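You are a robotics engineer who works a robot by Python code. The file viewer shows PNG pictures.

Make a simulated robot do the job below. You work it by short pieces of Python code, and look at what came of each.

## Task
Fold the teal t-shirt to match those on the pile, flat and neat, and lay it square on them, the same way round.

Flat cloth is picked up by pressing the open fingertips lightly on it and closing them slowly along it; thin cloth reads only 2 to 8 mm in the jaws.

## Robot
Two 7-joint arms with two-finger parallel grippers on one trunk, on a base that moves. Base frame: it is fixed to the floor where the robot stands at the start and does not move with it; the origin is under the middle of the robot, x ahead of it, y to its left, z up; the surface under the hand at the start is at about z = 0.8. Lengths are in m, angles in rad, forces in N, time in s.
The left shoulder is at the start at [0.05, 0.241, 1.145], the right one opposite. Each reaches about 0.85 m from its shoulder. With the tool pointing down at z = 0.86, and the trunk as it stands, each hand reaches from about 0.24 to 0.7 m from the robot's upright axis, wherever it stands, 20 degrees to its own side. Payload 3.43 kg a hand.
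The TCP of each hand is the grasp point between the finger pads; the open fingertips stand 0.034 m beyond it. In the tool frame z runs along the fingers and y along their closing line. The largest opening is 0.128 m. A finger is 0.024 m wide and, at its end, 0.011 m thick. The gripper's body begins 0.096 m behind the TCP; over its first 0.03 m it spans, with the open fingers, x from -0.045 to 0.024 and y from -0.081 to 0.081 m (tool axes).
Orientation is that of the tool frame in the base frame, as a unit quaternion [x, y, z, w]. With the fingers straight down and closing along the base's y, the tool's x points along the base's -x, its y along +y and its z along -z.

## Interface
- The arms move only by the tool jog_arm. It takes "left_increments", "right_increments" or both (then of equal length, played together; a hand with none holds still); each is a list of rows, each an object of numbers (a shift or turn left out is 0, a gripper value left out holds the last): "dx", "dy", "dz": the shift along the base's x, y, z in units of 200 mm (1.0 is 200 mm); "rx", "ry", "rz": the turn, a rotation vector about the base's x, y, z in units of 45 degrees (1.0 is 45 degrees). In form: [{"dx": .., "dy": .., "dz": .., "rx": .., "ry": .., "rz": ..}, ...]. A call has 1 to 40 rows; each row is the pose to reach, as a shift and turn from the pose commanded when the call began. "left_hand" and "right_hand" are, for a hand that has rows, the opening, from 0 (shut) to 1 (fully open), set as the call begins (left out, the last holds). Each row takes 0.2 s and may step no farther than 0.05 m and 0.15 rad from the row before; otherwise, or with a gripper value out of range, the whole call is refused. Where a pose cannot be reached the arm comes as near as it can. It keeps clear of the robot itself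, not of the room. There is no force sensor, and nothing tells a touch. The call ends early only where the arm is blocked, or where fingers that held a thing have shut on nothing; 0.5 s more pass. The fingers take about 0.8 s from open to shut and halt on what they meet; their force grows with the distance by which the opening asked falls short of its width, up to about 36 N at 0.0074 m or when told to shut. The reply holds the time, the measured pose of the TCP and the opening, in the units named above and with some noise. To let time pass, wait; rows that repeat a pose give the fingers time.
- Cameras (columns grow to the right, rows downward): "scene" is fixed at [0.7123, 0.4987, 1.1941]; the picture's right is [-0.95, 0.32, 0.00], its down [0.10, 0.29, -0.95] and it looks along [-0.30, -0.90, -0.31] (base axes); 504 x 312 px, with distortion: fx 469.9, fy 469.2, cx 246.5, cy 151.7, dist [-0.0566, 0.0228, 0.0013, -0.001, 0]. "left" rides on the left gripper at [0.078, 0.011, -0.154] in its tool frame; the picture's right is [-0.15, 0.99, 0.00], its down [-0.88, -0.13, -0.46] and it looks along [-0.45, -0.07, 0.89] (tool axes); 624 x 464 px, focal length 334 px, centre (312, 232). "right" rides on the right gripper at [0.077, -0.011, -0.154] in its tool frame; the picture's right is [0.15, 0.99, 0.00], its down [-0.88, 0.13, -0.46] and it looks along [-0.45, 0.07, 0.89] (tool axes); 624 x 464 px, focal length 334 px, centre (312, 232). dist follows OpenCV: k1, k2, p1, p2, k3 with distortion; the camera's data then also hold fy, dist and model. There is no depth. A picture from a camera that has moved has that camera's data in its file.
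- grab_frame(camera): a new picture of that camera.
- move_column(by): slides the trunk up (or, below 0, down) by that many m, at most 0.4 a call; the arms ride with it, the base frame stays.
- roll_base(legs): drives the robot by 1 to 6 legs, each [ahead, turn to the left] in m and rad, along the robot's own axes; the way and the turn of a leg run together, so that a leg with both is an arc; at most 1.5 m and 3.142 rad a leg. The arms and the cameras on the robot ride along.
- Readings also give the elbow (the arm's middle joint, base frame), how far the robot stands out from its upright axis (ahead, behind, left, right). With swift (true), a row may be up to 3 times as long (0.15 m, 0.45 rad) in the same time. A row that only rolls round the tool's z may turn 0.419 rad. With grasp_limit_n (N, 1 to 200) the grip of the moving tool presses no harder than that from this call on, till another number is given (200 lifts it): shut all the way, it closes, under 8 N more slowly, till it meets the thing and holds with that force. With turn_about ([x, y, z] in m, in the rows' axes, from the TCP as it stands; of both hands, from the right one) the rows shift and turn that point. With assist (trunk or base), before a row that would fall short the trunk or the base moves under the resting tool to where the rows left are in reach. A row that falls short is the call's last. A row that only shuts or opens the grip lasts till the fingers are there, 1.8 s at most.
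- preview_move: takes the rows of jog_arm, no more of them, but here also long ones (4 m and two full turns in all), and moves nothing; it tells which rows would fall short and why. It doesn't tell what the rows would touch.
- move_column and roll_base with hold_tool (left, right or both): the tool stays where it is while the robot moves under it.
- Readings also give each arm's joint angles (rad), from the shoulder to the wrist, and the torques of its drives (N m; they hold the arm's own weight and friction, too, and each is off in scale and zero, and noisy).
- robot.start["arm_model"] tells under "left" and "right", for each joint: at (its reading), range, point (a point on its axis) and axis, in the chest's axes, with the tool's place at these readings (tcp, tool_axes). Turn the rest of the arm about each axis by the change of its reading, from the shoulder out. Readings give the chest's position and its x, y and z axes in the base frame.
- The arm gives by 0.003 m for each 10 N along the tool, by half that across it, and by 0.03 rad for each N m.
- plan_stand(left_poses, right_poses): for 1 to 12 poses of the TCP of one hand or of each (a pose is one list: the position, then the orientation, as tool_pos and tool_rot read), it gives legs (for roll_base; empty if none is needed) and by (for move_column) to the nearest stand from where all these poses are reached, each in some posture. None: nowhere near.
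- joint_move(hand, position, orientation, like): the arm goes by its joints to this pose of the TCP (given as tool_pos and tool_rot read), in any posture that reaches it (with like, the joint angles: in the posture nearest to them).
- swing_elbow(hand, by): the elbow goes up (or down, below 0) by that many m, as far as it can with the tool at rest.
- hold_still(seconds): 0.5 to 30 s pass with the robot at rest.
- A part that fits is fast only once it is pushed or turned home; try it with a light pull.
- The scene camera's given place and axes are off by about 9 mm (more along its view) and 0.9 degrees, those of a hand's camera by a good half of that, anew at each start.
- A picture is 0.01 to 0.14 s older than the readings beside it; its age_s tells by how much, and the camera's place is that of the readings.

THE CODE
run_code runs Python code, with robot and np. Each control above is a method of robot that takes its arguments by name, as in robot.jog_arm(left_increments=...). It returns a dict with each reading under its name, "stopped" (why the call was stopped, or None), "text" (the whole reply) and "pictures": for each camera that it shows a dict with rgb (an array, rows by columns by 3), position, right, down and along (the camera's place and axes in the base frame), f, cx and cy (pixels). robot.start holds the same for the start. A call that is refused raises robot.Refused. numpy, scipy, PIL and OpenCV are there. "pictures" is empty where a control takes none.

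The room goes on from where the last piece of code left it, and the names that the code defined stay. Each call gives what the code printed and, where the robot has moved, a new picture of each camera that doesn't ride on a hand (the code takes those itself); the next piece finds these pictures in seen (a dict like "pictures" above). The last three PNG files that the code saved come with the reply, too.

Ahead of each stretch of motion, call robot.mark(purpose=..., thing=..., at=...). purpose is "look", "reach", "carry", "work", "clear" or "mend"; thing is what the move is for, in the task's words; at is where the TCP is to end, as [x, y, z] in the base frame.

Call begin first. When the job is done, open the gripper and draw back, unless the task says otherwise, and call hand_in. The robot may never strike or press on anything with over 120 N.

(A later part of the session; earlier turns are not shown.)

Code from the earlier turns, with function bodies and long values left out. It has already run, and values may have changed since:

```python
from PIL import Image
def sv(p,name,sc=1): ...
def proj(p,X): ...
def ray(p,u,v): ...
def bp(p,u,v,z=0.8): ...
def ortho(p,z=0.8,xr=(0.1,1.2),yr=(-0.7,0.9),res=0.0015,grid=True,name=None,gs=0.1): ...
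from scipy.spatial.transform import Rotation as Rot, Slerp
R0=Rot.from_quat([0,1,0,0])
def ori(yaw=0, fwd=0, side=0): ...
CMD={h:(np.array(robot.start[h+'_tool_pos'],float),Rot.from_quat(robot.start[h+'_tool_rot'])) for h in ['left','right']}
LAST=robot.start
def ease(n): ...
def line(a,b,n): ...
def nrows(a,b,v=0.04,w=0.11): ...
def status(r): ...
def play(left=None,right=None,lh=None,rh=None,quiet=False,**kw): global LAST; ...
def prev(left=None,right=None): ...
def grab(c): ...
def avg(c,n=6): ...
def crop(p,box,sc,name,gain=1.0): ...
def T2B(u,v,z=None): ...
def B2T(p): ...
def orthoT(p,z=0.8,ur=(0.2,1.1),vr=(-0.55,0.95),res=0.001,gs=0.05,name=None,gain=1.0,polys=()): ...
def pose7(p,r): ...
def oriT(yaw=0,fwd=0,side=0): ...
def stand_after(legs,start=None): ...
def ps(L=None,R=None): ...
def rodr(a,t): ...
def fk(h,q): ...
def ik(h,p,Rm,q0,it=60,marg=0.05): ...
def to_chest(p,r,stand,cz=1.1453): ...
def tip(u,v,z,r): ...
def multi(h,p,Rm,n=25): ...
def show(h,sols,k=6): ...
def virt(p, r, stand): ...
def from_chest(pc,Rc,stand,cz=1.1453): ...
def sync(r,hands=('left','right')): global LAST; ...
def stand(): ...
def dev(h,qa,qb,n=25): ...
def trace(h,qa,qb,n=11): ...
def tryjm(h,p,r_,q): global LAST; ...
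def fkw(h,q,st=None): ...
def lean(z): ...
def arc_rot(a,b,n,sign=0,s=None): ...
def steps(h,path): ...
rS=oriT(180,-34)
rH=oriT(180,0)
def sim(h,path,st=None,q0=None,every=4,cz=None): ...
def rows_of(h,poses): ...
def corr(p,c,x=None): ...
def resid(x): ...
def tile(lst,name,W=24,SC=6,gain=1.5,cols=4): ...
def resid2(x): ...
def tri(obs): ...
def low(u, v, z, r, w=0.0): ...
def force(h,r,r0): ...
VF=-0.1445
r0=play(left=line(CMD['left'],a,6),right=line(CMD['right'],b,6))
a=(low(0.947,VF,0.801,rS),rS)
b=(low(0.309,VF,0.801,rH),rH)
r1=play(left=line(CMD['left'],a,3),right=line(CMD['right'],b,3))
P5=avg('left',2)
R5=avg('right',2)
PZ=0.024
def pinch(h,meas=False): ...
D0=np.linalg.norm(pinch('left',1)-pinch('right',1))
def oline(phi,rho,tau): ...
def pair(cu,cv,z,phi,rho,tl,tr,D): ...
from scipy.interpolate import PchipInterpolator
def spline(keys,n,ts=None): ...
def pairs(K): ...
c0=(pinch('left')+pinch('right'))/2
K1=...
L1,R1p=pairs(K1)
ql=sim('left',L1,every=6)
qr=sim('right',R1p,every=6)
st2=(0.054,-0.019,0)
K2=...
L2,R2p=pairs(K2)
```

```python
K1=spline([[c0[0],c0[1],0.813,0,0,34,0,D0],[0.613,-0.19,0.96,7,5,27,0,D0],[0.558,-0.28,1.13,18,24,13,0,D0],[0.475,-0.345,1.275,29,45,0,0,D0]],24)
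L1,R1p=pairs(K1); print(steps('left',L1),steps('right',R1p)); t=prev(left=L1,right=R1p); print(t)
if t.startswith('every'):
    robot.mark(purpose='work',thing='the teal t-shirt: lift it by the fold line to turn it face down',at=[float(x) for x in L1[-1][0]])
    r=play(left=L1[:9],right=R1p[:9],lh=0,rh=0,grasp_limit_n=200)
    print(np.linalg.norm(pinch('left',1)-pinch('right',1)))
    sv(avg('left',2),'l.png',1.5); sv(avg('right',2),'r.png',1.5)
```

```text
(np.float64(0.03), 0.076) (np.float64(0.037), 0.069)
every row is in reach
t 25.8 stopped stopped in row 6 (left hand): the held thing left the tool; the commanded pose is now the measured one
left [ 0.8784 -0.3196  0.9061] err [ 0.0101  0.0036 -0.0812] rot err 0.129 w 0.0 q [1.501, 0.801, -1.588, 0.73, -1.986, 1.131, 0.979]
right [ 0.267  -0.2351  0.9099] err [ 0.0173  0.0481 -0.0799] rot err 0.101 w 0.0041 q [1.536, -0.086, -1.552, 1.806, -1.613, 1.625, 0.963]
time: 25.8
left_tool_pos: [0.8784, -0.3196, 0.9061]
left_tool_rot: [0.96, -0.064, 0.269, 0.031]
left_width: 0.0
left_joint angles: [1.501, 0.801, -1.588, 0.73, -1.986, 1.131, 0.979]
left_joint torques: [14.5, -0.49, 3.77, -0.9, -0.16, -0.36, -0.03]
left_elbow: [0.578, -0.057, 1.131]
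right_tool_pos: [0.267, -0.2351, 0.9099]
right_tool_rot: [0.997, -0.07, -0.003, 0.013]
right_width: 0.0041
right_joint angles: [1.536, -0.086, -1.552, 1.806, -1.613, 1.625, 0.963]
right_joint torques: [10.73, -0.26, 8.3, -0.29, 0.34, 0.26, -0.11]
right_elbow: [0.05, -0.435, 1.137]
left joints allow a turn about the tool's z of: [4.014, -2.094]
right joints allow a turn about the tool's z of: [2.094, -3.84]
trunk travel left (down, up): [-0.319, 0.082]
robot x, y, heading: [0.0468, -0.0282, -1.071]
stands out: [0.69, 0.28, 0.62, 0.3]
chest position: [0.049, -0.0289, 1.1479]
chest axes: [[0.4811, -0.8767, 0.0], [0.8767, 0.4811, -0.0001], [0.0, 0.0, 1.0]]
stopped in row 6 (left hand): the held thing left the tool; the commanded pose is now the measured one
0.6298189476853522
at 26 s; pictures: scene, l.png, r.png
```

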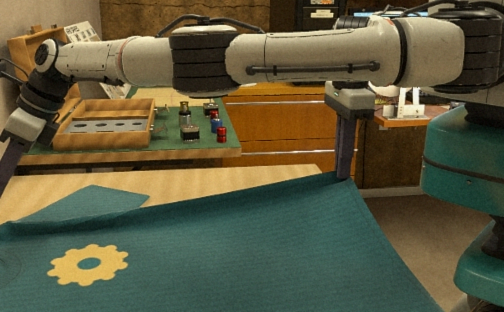

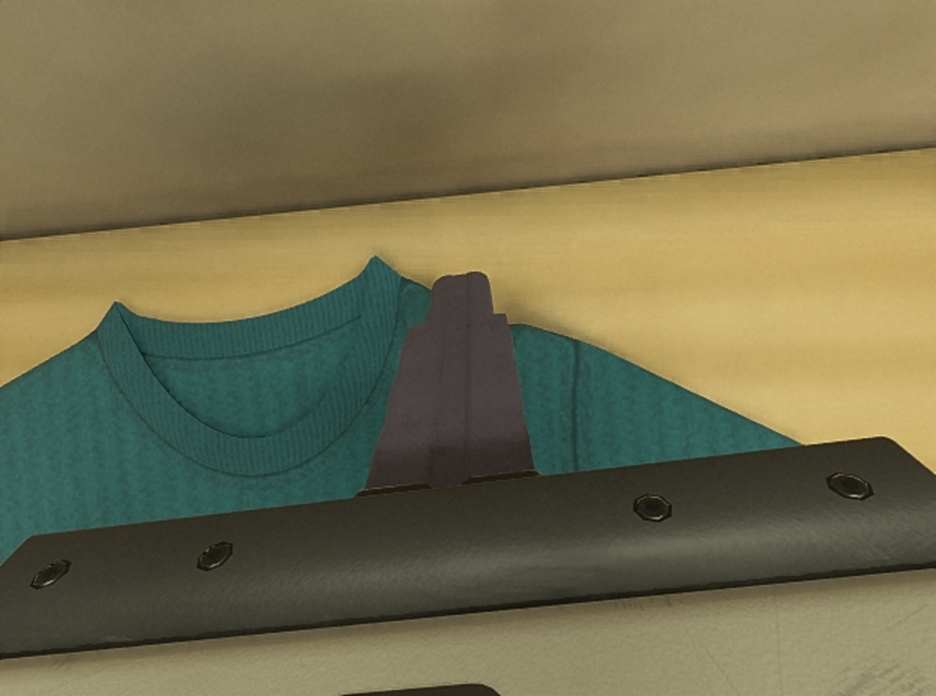

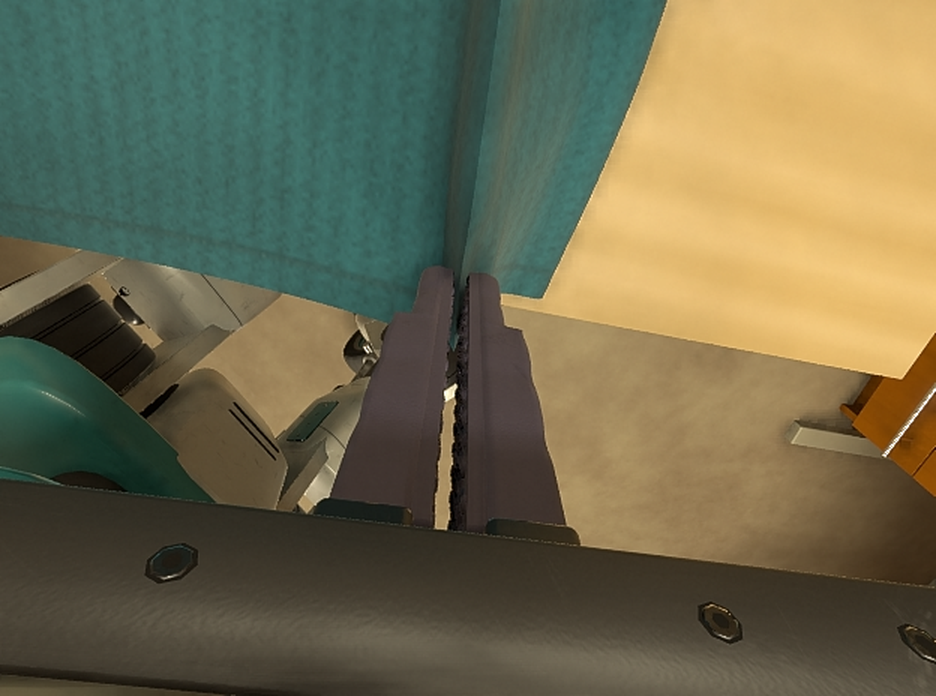

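```python
sync(LAST); print(pinch('left'),pinch('right'))
P6=avg('left',5); S6=avg('scene',8)
orthoT(corr(P6,'left'),z=0.803,name='b.png',ur=(0.82,1.04),vr=(-0.36,0.10),res=0.0004,gs=0.02,gain=1.6)
crop(S6,(0,150,250,312),5,'c3.png',1.8)
orthoT(corr(S6,'scene'),z=0.803,name='c.png',ur=(0.2,1.04),vr=(-0.5,0.20),res=0.001,gs=0.05,gain=1.6)
```

```text
[ 0.93576071 -0.14598771  0.88562292] [ 0.30688657 -0.18047166  0.88590855]
at 26 s; pictures: b.png, c3.png, c.png
```

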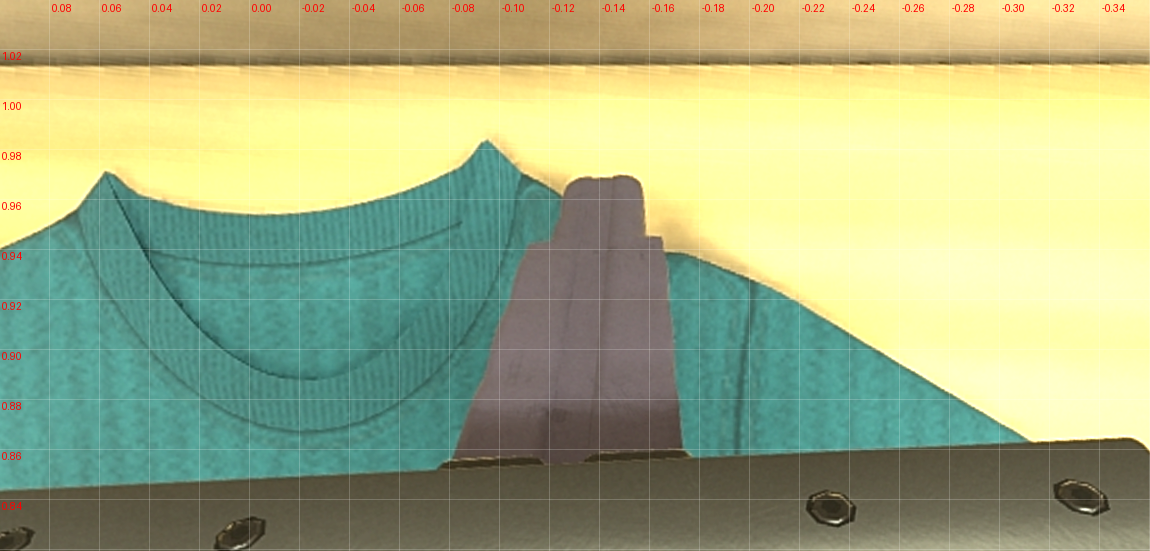

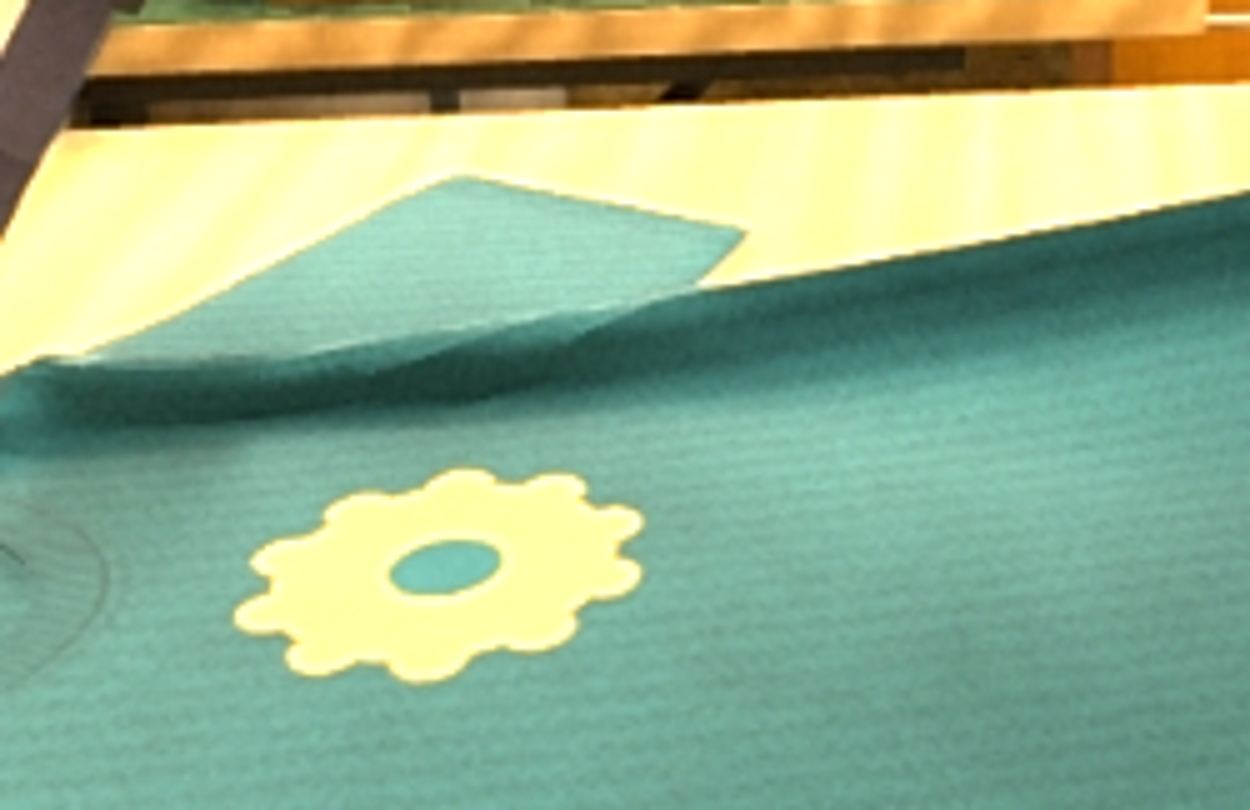

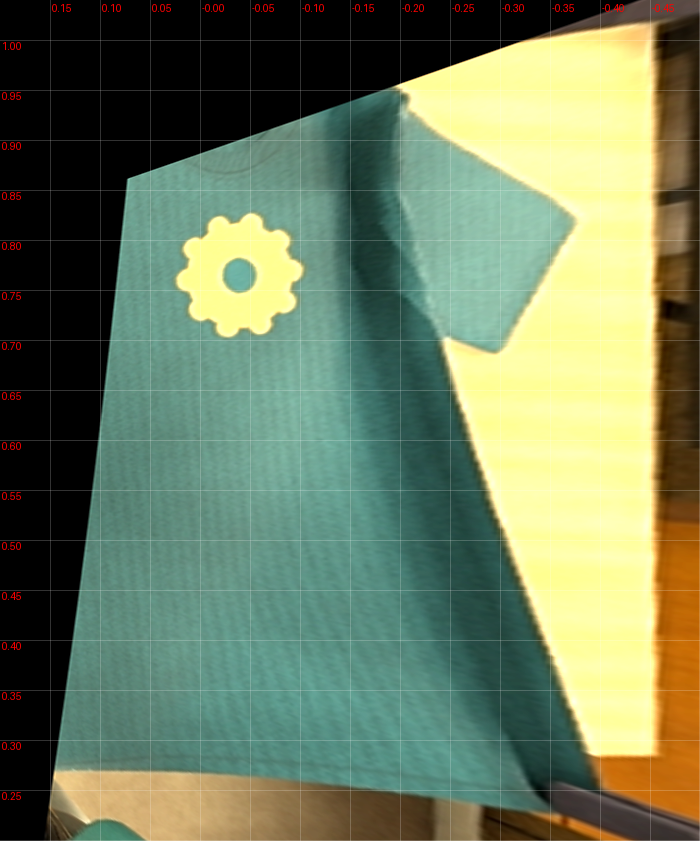

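```python
R6=avg('right',8)
def side(ps_,box,sc,name,gain=2.0):
    ims=[Image.fromarray(np.clip(p['rgb']*float(gain),0,255).astype(np.uint8)).crop(box) for p in ps_]
    w,h=ims[0].size; M=Image.new('RGB',((w*sc+4)*len(ims),h*sc))
    for i,im in enumerate(ims): M.paste(im.resize((w*sc,h*sc),Image.BICUBIC),((w*sc+4)*i,0))
    M.save(name)
side([R5,R6],(255,140,365,270),6,'a.png',2.2)
side([P5,P6],(255,150,365,340),5,'b.png',2.2)
```

```text
at 26 s; pictures: a.png, b.png
```

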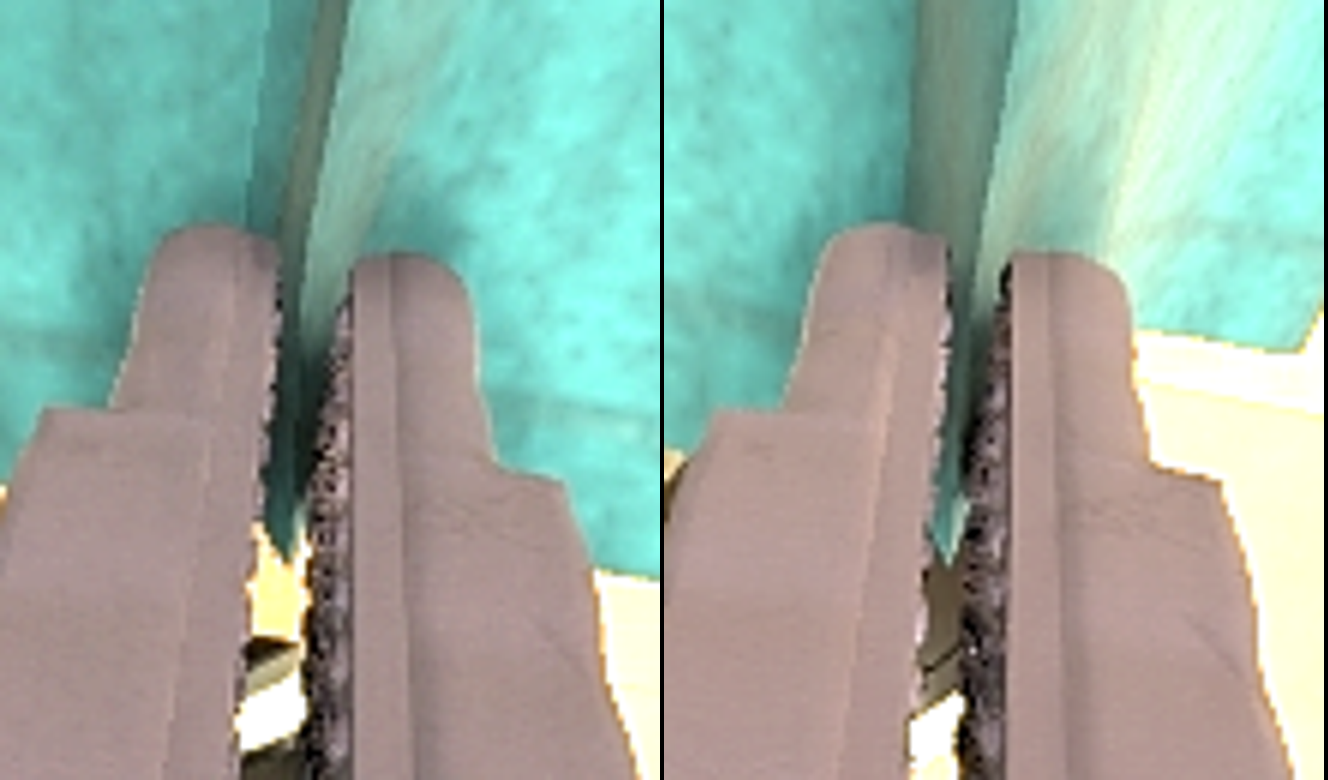

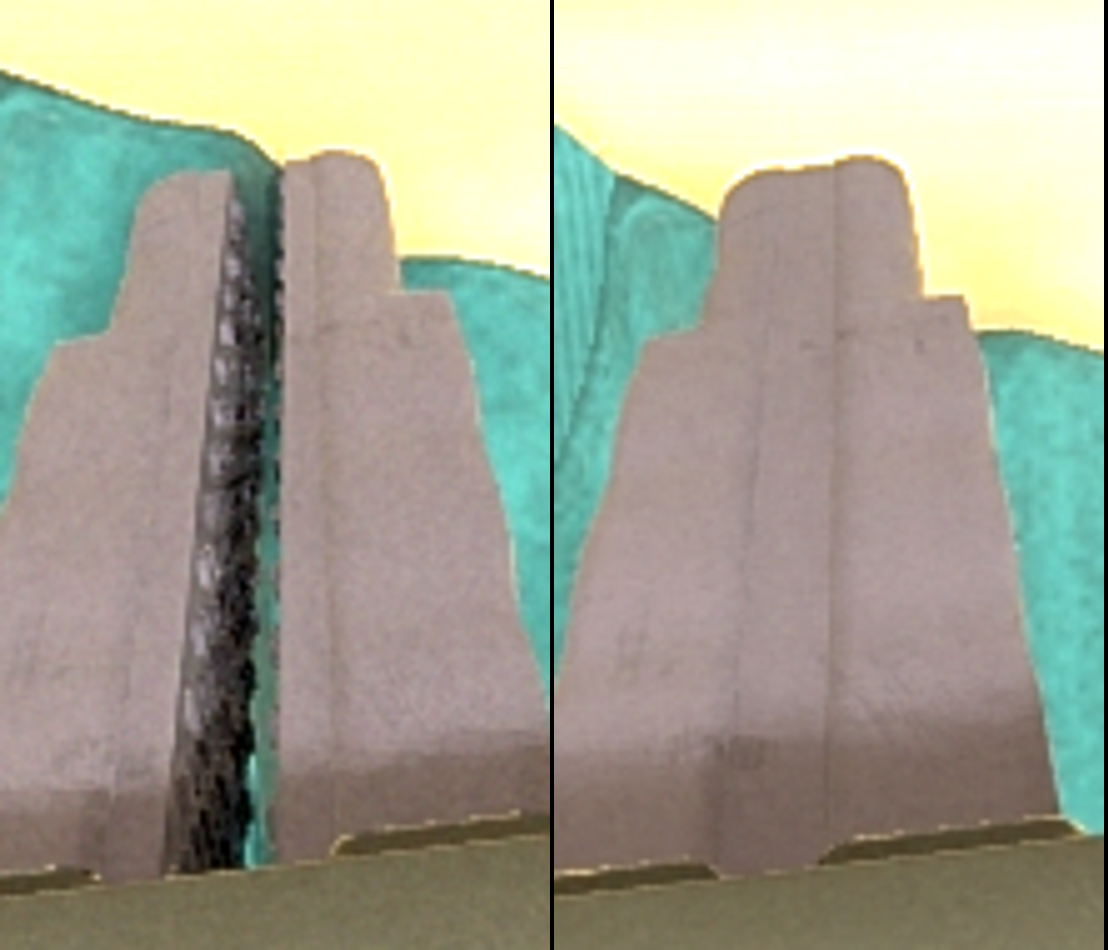

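```python
rS=oline(3,0,30)
robot.mark(purpose='mend',thing='the teal t-shirt: pinch the shoulder again, deeper',at=[float(x) for x in low(0.932,-0.145,0.801,rS)])
a=(low(0.932,-0.145,0.83,rS),rS); pa=line(CMD['left'],a,5); print(prev(left=pa+line(a,(low(0.932,-0.145,0.801,rS),rS),3)))
r0=play(left=pa,lh=0.062/0.128)
P7=avg('left',5); sv(P7,'l.png',1.5)
orthoT(corr(P7,'left'),z=0.803,name='b.png',ur=(0.82,1.04),vr=(-0.36,0.10),res=0.0004,gs=0.02,gain=1.6)
```

```text
every row is in reach
t 27.5 stopped None
left [ 0.8702 -0.3185  0.8646] err [-0.0002 -0.0007 -0.0005] rot err 0.003 w 0.0624 q [1.431, 0.77, -1.592, 0.689, -1.976, 1.094, 0.986]
right [ 0.2672 -0.235   0.9098] err [ 0.0002  0.0001 -0.0001] rot err 0.002 w 0.0041 q [1.536, -0.087, -1.552, 1.805, -1.613, 1.625, 0.963]
at 28 s; pictures: scene, l.png, b.png
```

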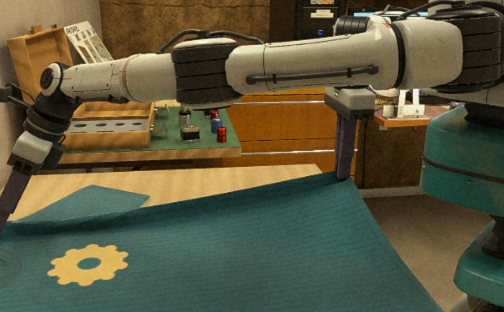

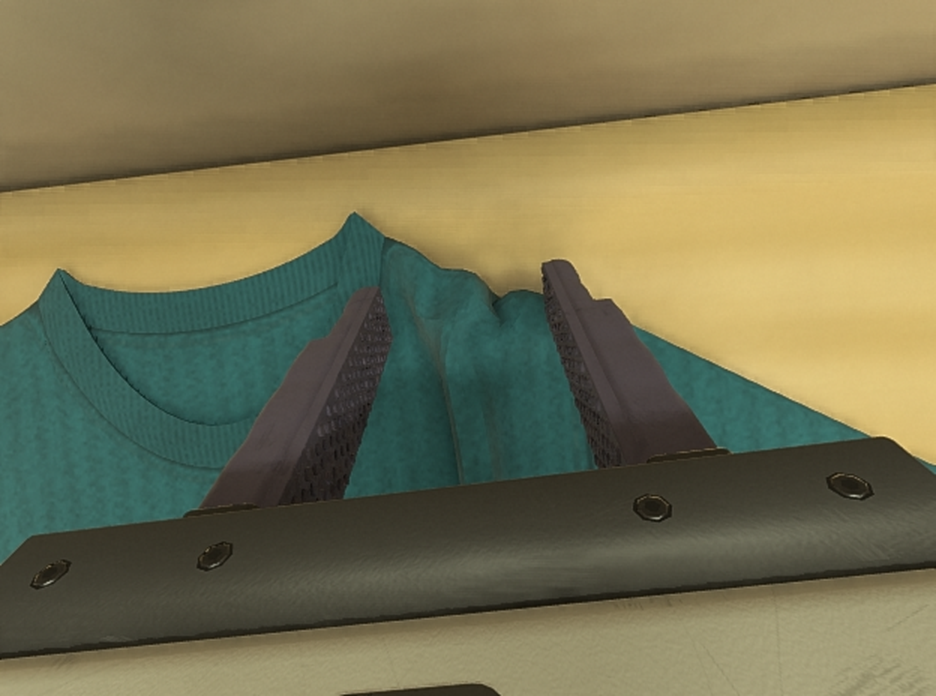

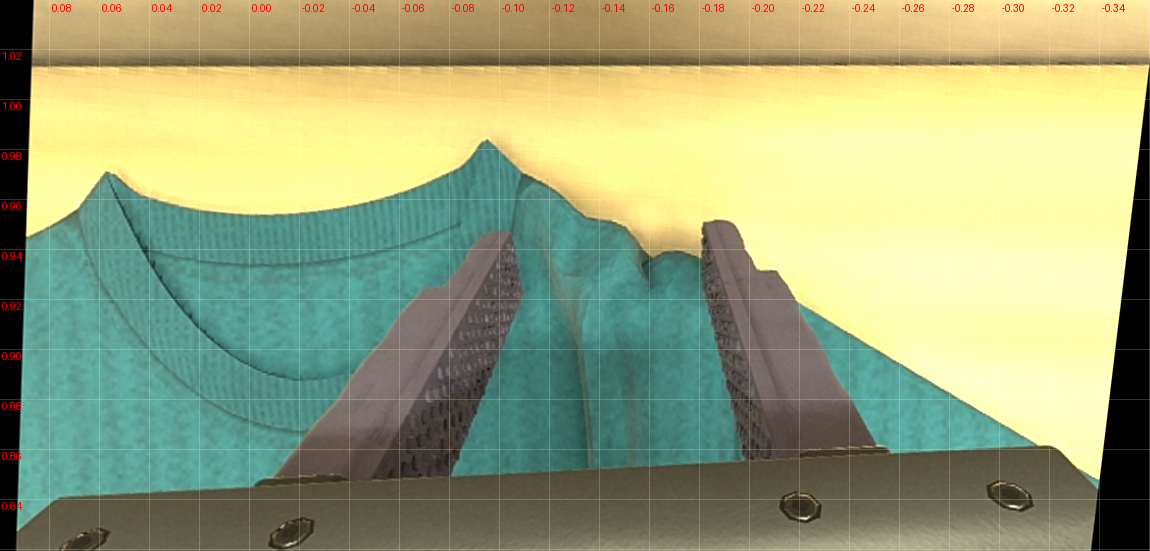

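```python
a=(low(0.928,-0.146,0.8012,rS),rS)
r1=play(left=line(CMD['left'],a,4)); print(force('left',r1,r0))
r2=play(left=[CMD['left']],lh=0,grasp_limit_n=7.5)
P8=avg('left',5); sv(P8,'l.png',1.5)
orthoT(corr(P8,'left'),z=0.803,name='b.png',ur=(0.82,1.04),vr=(-0.36,0.10),res=0.0004,gs=0.02,gain=1.6)
crop(avg('scene',6),(0,150,250,312),5,'c3.png',1.8)
```

```text
t 28.6 stopped None
left [ 0.8662 -0.3178  0.8381] err [-0.0001  0.0002  0.0018] rot err 0.003 w 0.0624 q [1.381, 0.757, -1.595, 0.677, -1.983, 1.047, 1.014]
right [ 0.2669 -0.2349  0.91  ] err [-0.0001  0.0002  0.0001] rot err 0.002 w 0.0041 q [1.536, -0.087, -1.552, 1.805, -1.613, 1.625, 0.963]
[0.1 0.2 2.7]
t 33.9 stopped None
left [ 0.8658 -0.3187  0.8381] err [-0.0005 -0.0007  0.0018] rot err 0.004 w 0.0065 q [1.381, 0.757, -1.593, 0.681, -1.983, 1.045, 1.014]
right [ 0.2669 -0.235   0.9099] err [-0.0001  0.0001  0.    ] rot err 0.002 w 0.0041 q [1.536, -0.087, -1.552, 1.805, -1.613, 1.625, 0.963]
at 34 s; pictures: scene, l.png, b.png, c3.png
```

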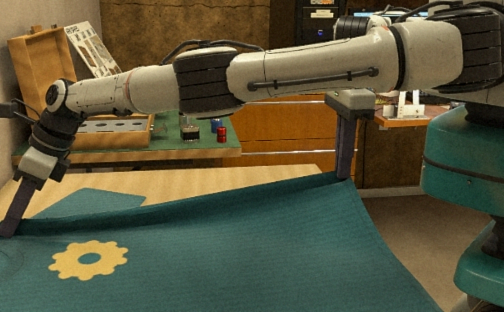

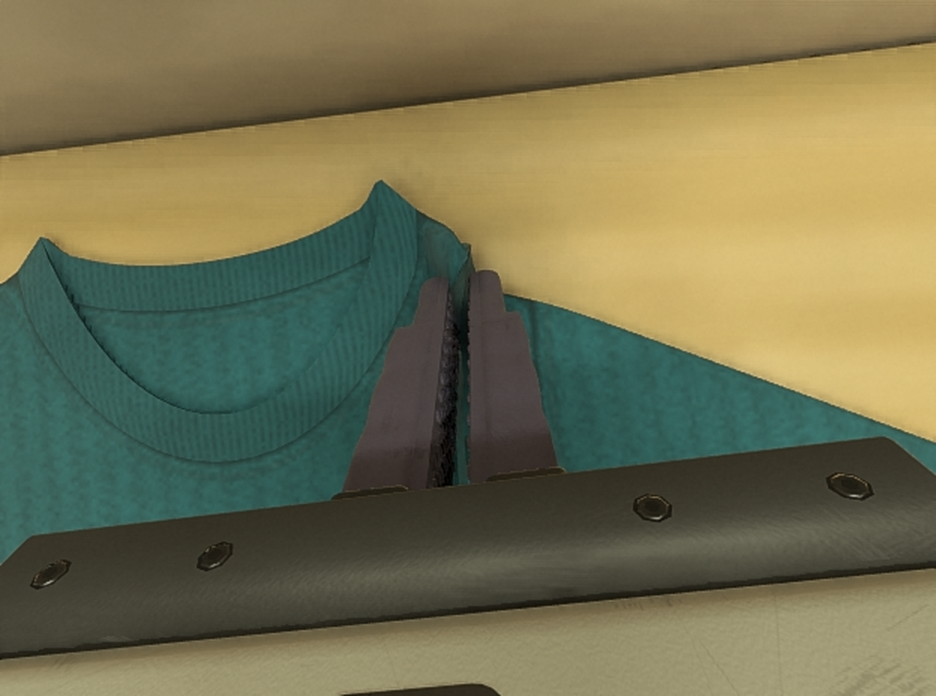

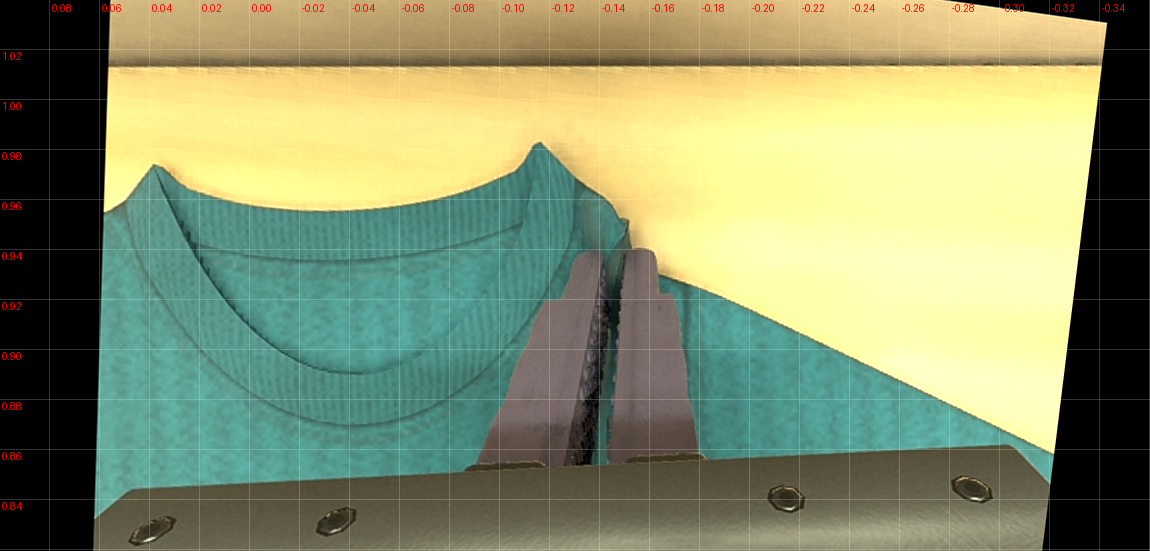

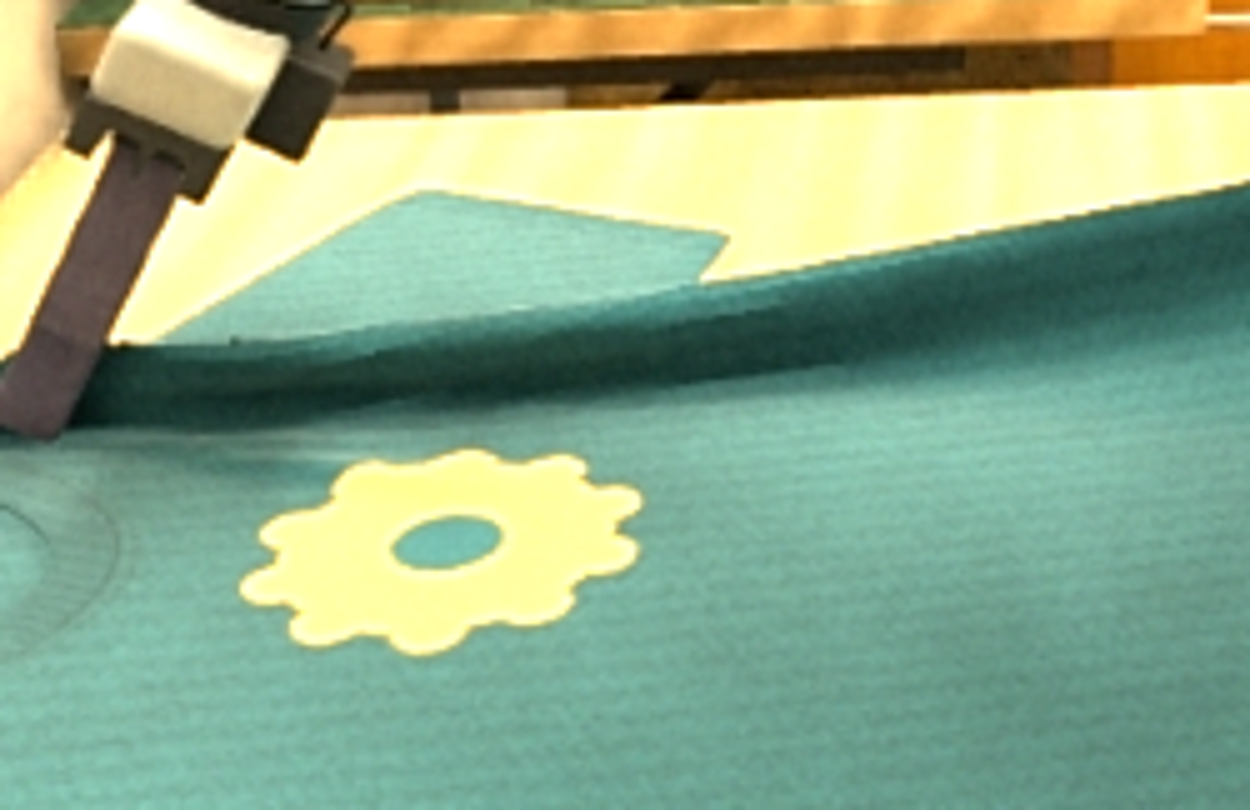

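```python
PZs={'left':0.0,'right':0.014}
def pinch(h,meas=False):
    p,r_=(np.array(LAST[h+'_tool_pos']),Rot.from_quat(LAST[h+'_tool_rot'])) if meas else CMD[h]
    return B2T(p+r_.apply([0,0,PZs[h]]))
def pair(cu,cv,zl,zr,phi,rho,tl,tr,D):
    Dh=np.sqrt(D*D-(zl-zr)**2)
    d=np.array([np.cos(np.radians(phi)),np.sin(np.radians(phi))])*Dh/2
    rl,rr=oline(phi,rho,tl),oline(phi,rho,tr)
    return (T2B(cu+d[0],cv+d[1],zl)-rl.apply([0,0,PZs['left']]),rl),(T2B(cu-d[0],cv-d[1],zr)-rr.apply([0,0,PZs['right']]),rr)
pl,pr=pinch('left'),pinch('right'); print(pl,pr,np.linalg.norm(pl-pr))
c0=(pl+pr)/2; D1=0.604; ph0=np.degrees(np.arctan2(pl[1]-pr[1],pl[0]-pr[0]))
K1=spline([[c0[0],c0[1],pl[2],pr[2],ph0,0,30,0,np.linalg.norm(pl-pr)],[0.603,-0.195,0.97,0.98,7,5,28,0,D1],[0.553,-0.28,1.135,1.135,18,24,24,0,D1],[0.475,-0.345,1.275,1.275,29,45,20,0,D1]],26)
L1,R1p=pairs(K1); print(steps('left',L1),steps('right',R1p)); t=prev(left=L1,right=R1p); print(t)
if t.startswith('every'):
    robot.mark(purpose='work',thing='the teal t-shirt: lift it by the fold line to turn it face down',at=[float(x) for x in L1[-1][0]])
    r=play(left=[CMD['left']]*2+L1[:10],right=[CMD['right']]*2+R1p[:10],lh=0,rh=0,grasp_limit_n=200)
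    print(np.linalg.norm(pinch('left',1)-pinch('right',1)))
    P9=avg('left',3); R9=avg('right',3); sv(P9,'l.png',1.5); sv(R9,'r.png',1.5)
```

```text
[ 0.9110233  -0.14688971  0.83634486] [ 0.30691452 -0.1802062   0.89590499] 0.6079513239401506
(np.float64(0.027), 0.064) (np.float64(0.034), 0.065)
every row is in reach
t 37.0 stopped stopped in row 12 (left hand): the held thing left the tool; the commanded pose is now the measured one
left [ 0.8551 -0.3286  0.9799] err [ 0.0008 -0.     -0.001 ] rot err 0.003 w 0.0 q [1.63, 0.82, -1.531, 0.801, -1.962, 1.319, 1.04]
right [ 0.2524 -0.2899  1.0011] err [ 0.0008  0.     -0.0012] rot err 0.002 w 0.0038 q [1.752, 0.028, -1.442, 1.806, -1.433, 1.728, 0.782]
time: 37.0
left_tool_pos: [0.8551, -0.3286, 0.9799]
left_tool_rot: [0.969, -0.019, 0.239, 0.055]
left_width: 0.0
left_joint angles: [1.63, 0.82, -1.531, 0.801, -1.962, 1.319, 1.04]
left_joint torques: [13.81, -1.7, 3.78, -0.72, -0.17, -0.51, 0.0]
left_elbow: [0.58, -0.052, 1.162]
right_tool_pos: [0.2524, -0.2899, 1.0011]
right_tool_rot: [0.998, -0.03, -0.002, 0.05]
right_width: 0.0038
right_joint angles: [1.752, 0.028, -1.442, 1.806, -1.433, 1.728, 0.782]
right_joint torques: [11.28, 1.71, 8.38, -1.31, 0.55, 0.54, -0.13]
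right_elbow: [0.018, -0.451, 1.206]
left joints allow a turn about the tool's z of: [4.014, -1.92]
right joints allow a turn about the tool's z of: [2.269, -3.665]
trunk travel left (down, up): [-0.319, 0.082]
robot x, y, heading: [0.0468, -0.0282, -1.071]
stands out: [0.68, 0.28, 0.59, 0.3]
chest position: [0.0495, -0.0291, 1.1475]
chest axes: [[0.4811, -0.8767, -0.0004], [0.8767, 0.4811, -0.0005], [0.0006, -0.0002, 1.0]]
stopped in row 12 (left hand): the held thing left the tool; the commanded pose is now the measured one
0.6039948521048258
at 37 s; pictures: scene, l.png, r.png
```

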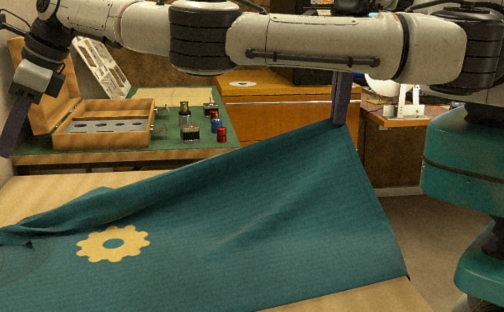

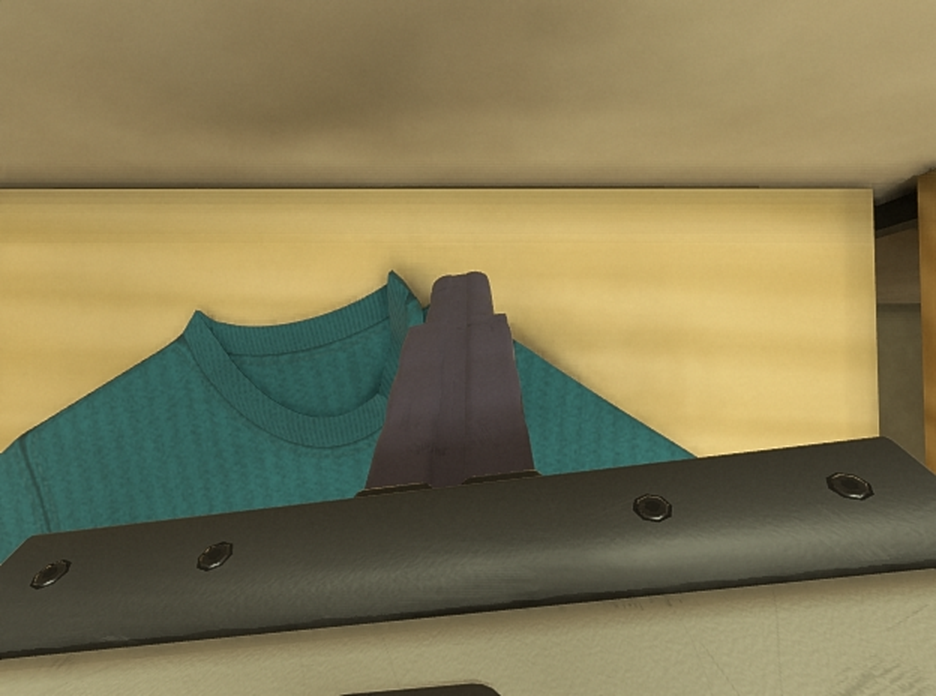

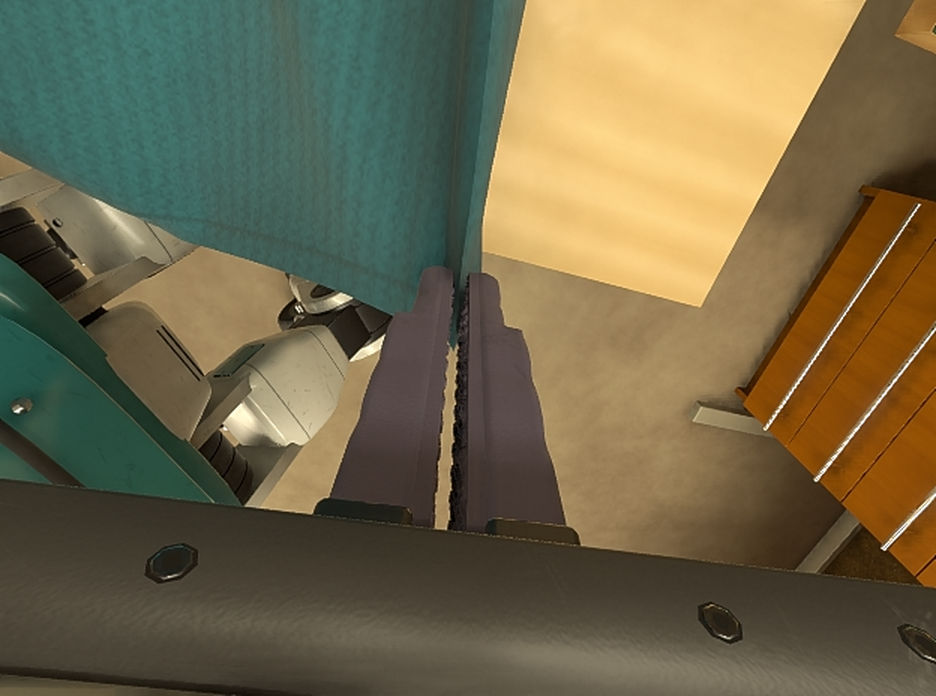

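```python
sync(LAST); print(pinch('left'),pinch('right'))
P9=avg('left',6); S9=avg('scene',8); R9=avg('right',6)
orthoT(corr(P9,'left'),z=0.803,name='b.png',ur=(0.76,1.02),vr=(-0.40,0.20),res=0.0005,gs=0.02,gain=1.6)
crop(S9,(0,100,280,312),5,'c3.png',2.0)
side([R5,R9],(255,140,365,270),6,'a.png',2.2)
```

```text
[ 0.90208924 -0.15940192  0.9799    ] [ 0.30324852 -0.23780291  0.98717015]
at 38 s; pictures: b.png, c3.png, a.png
```

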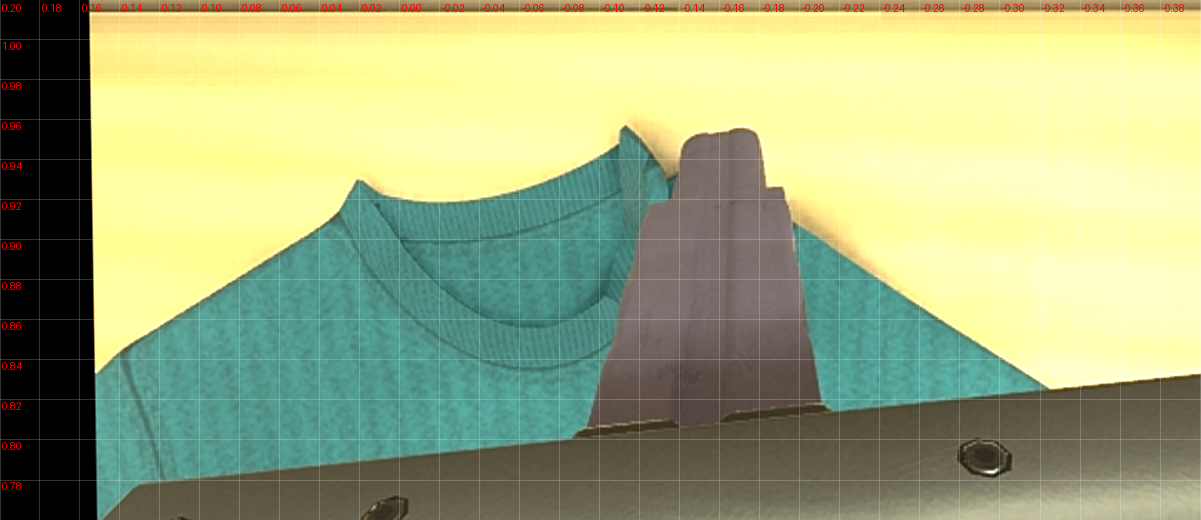

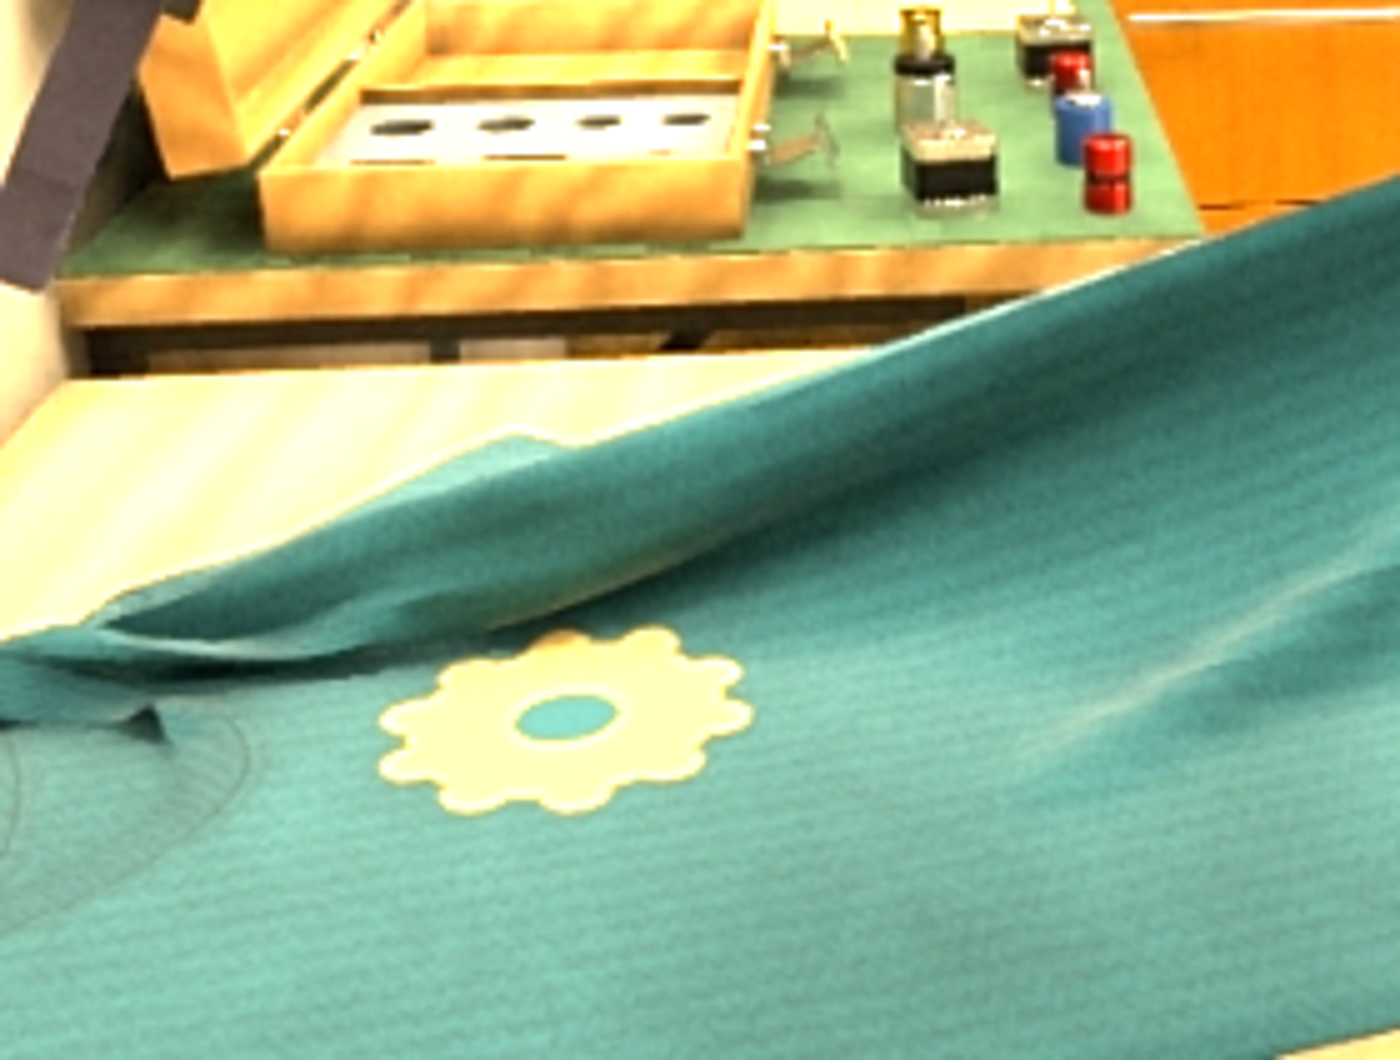

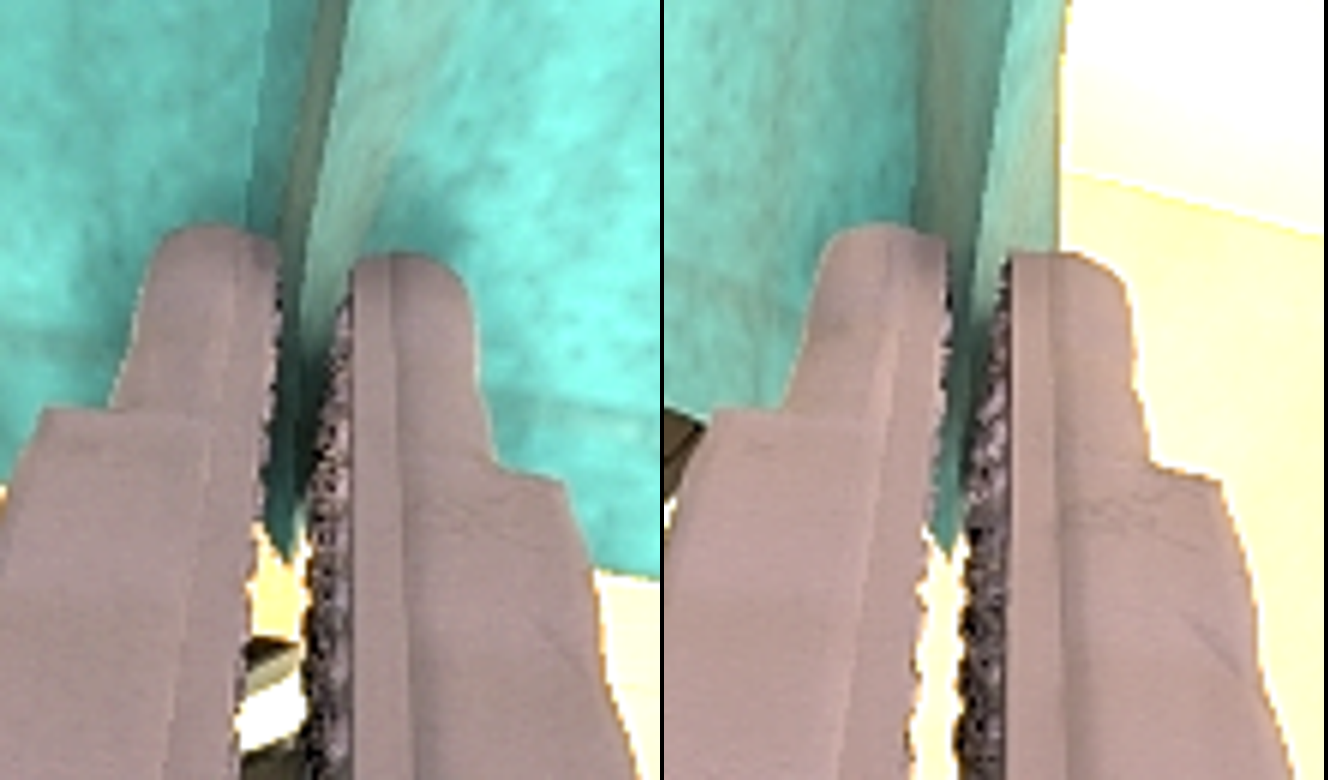

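```python
rS=oline(9,0,24)
robot.mark(purpose='mend',thing='the teal t-shirt: pinch the shoulder again',at=[float(x) for x in low(0.895,-0.16,0.801,rS)])
a=(low(0.895,-0.16,0.86,rS),rS); pa=line(CMD['left'],a,6); print(prev(left=pa+line(a,(low(0.895,-0.16,0.801,rS),rS),3)))
r0=play(left=pa,lh=0.08/0.128)
P10=avg('left',5); sv(P10,'l.png',2)
orthoT(corr(P10,'left'),z=0.803,name='b.png',ur=(0.78,1.0),vr=(-0.36,0.10),res=0.0004,gs=0.02,gain=1.6)
```

```text
every row is in reach
t 39.8 stopped None
left [ 0.8341 -0.3274  0.8957] err [-0.0001 -0.      0.    ] rot err 0.005 w 0.0802 q [1.497, 0.747, -1.555, 0.733, -1.953, 1.295, 1.084]
right [ 0.2526 -0.2899  1.0009] err [ 0.0002  0.     -0.0002] rot err 0.000 w 0.0038 q [1.752, 0.026, -1.442, 1.803, -1.433, 1.728, 0.782]
at 40 s; pictures: scene, l.png, b.png
```

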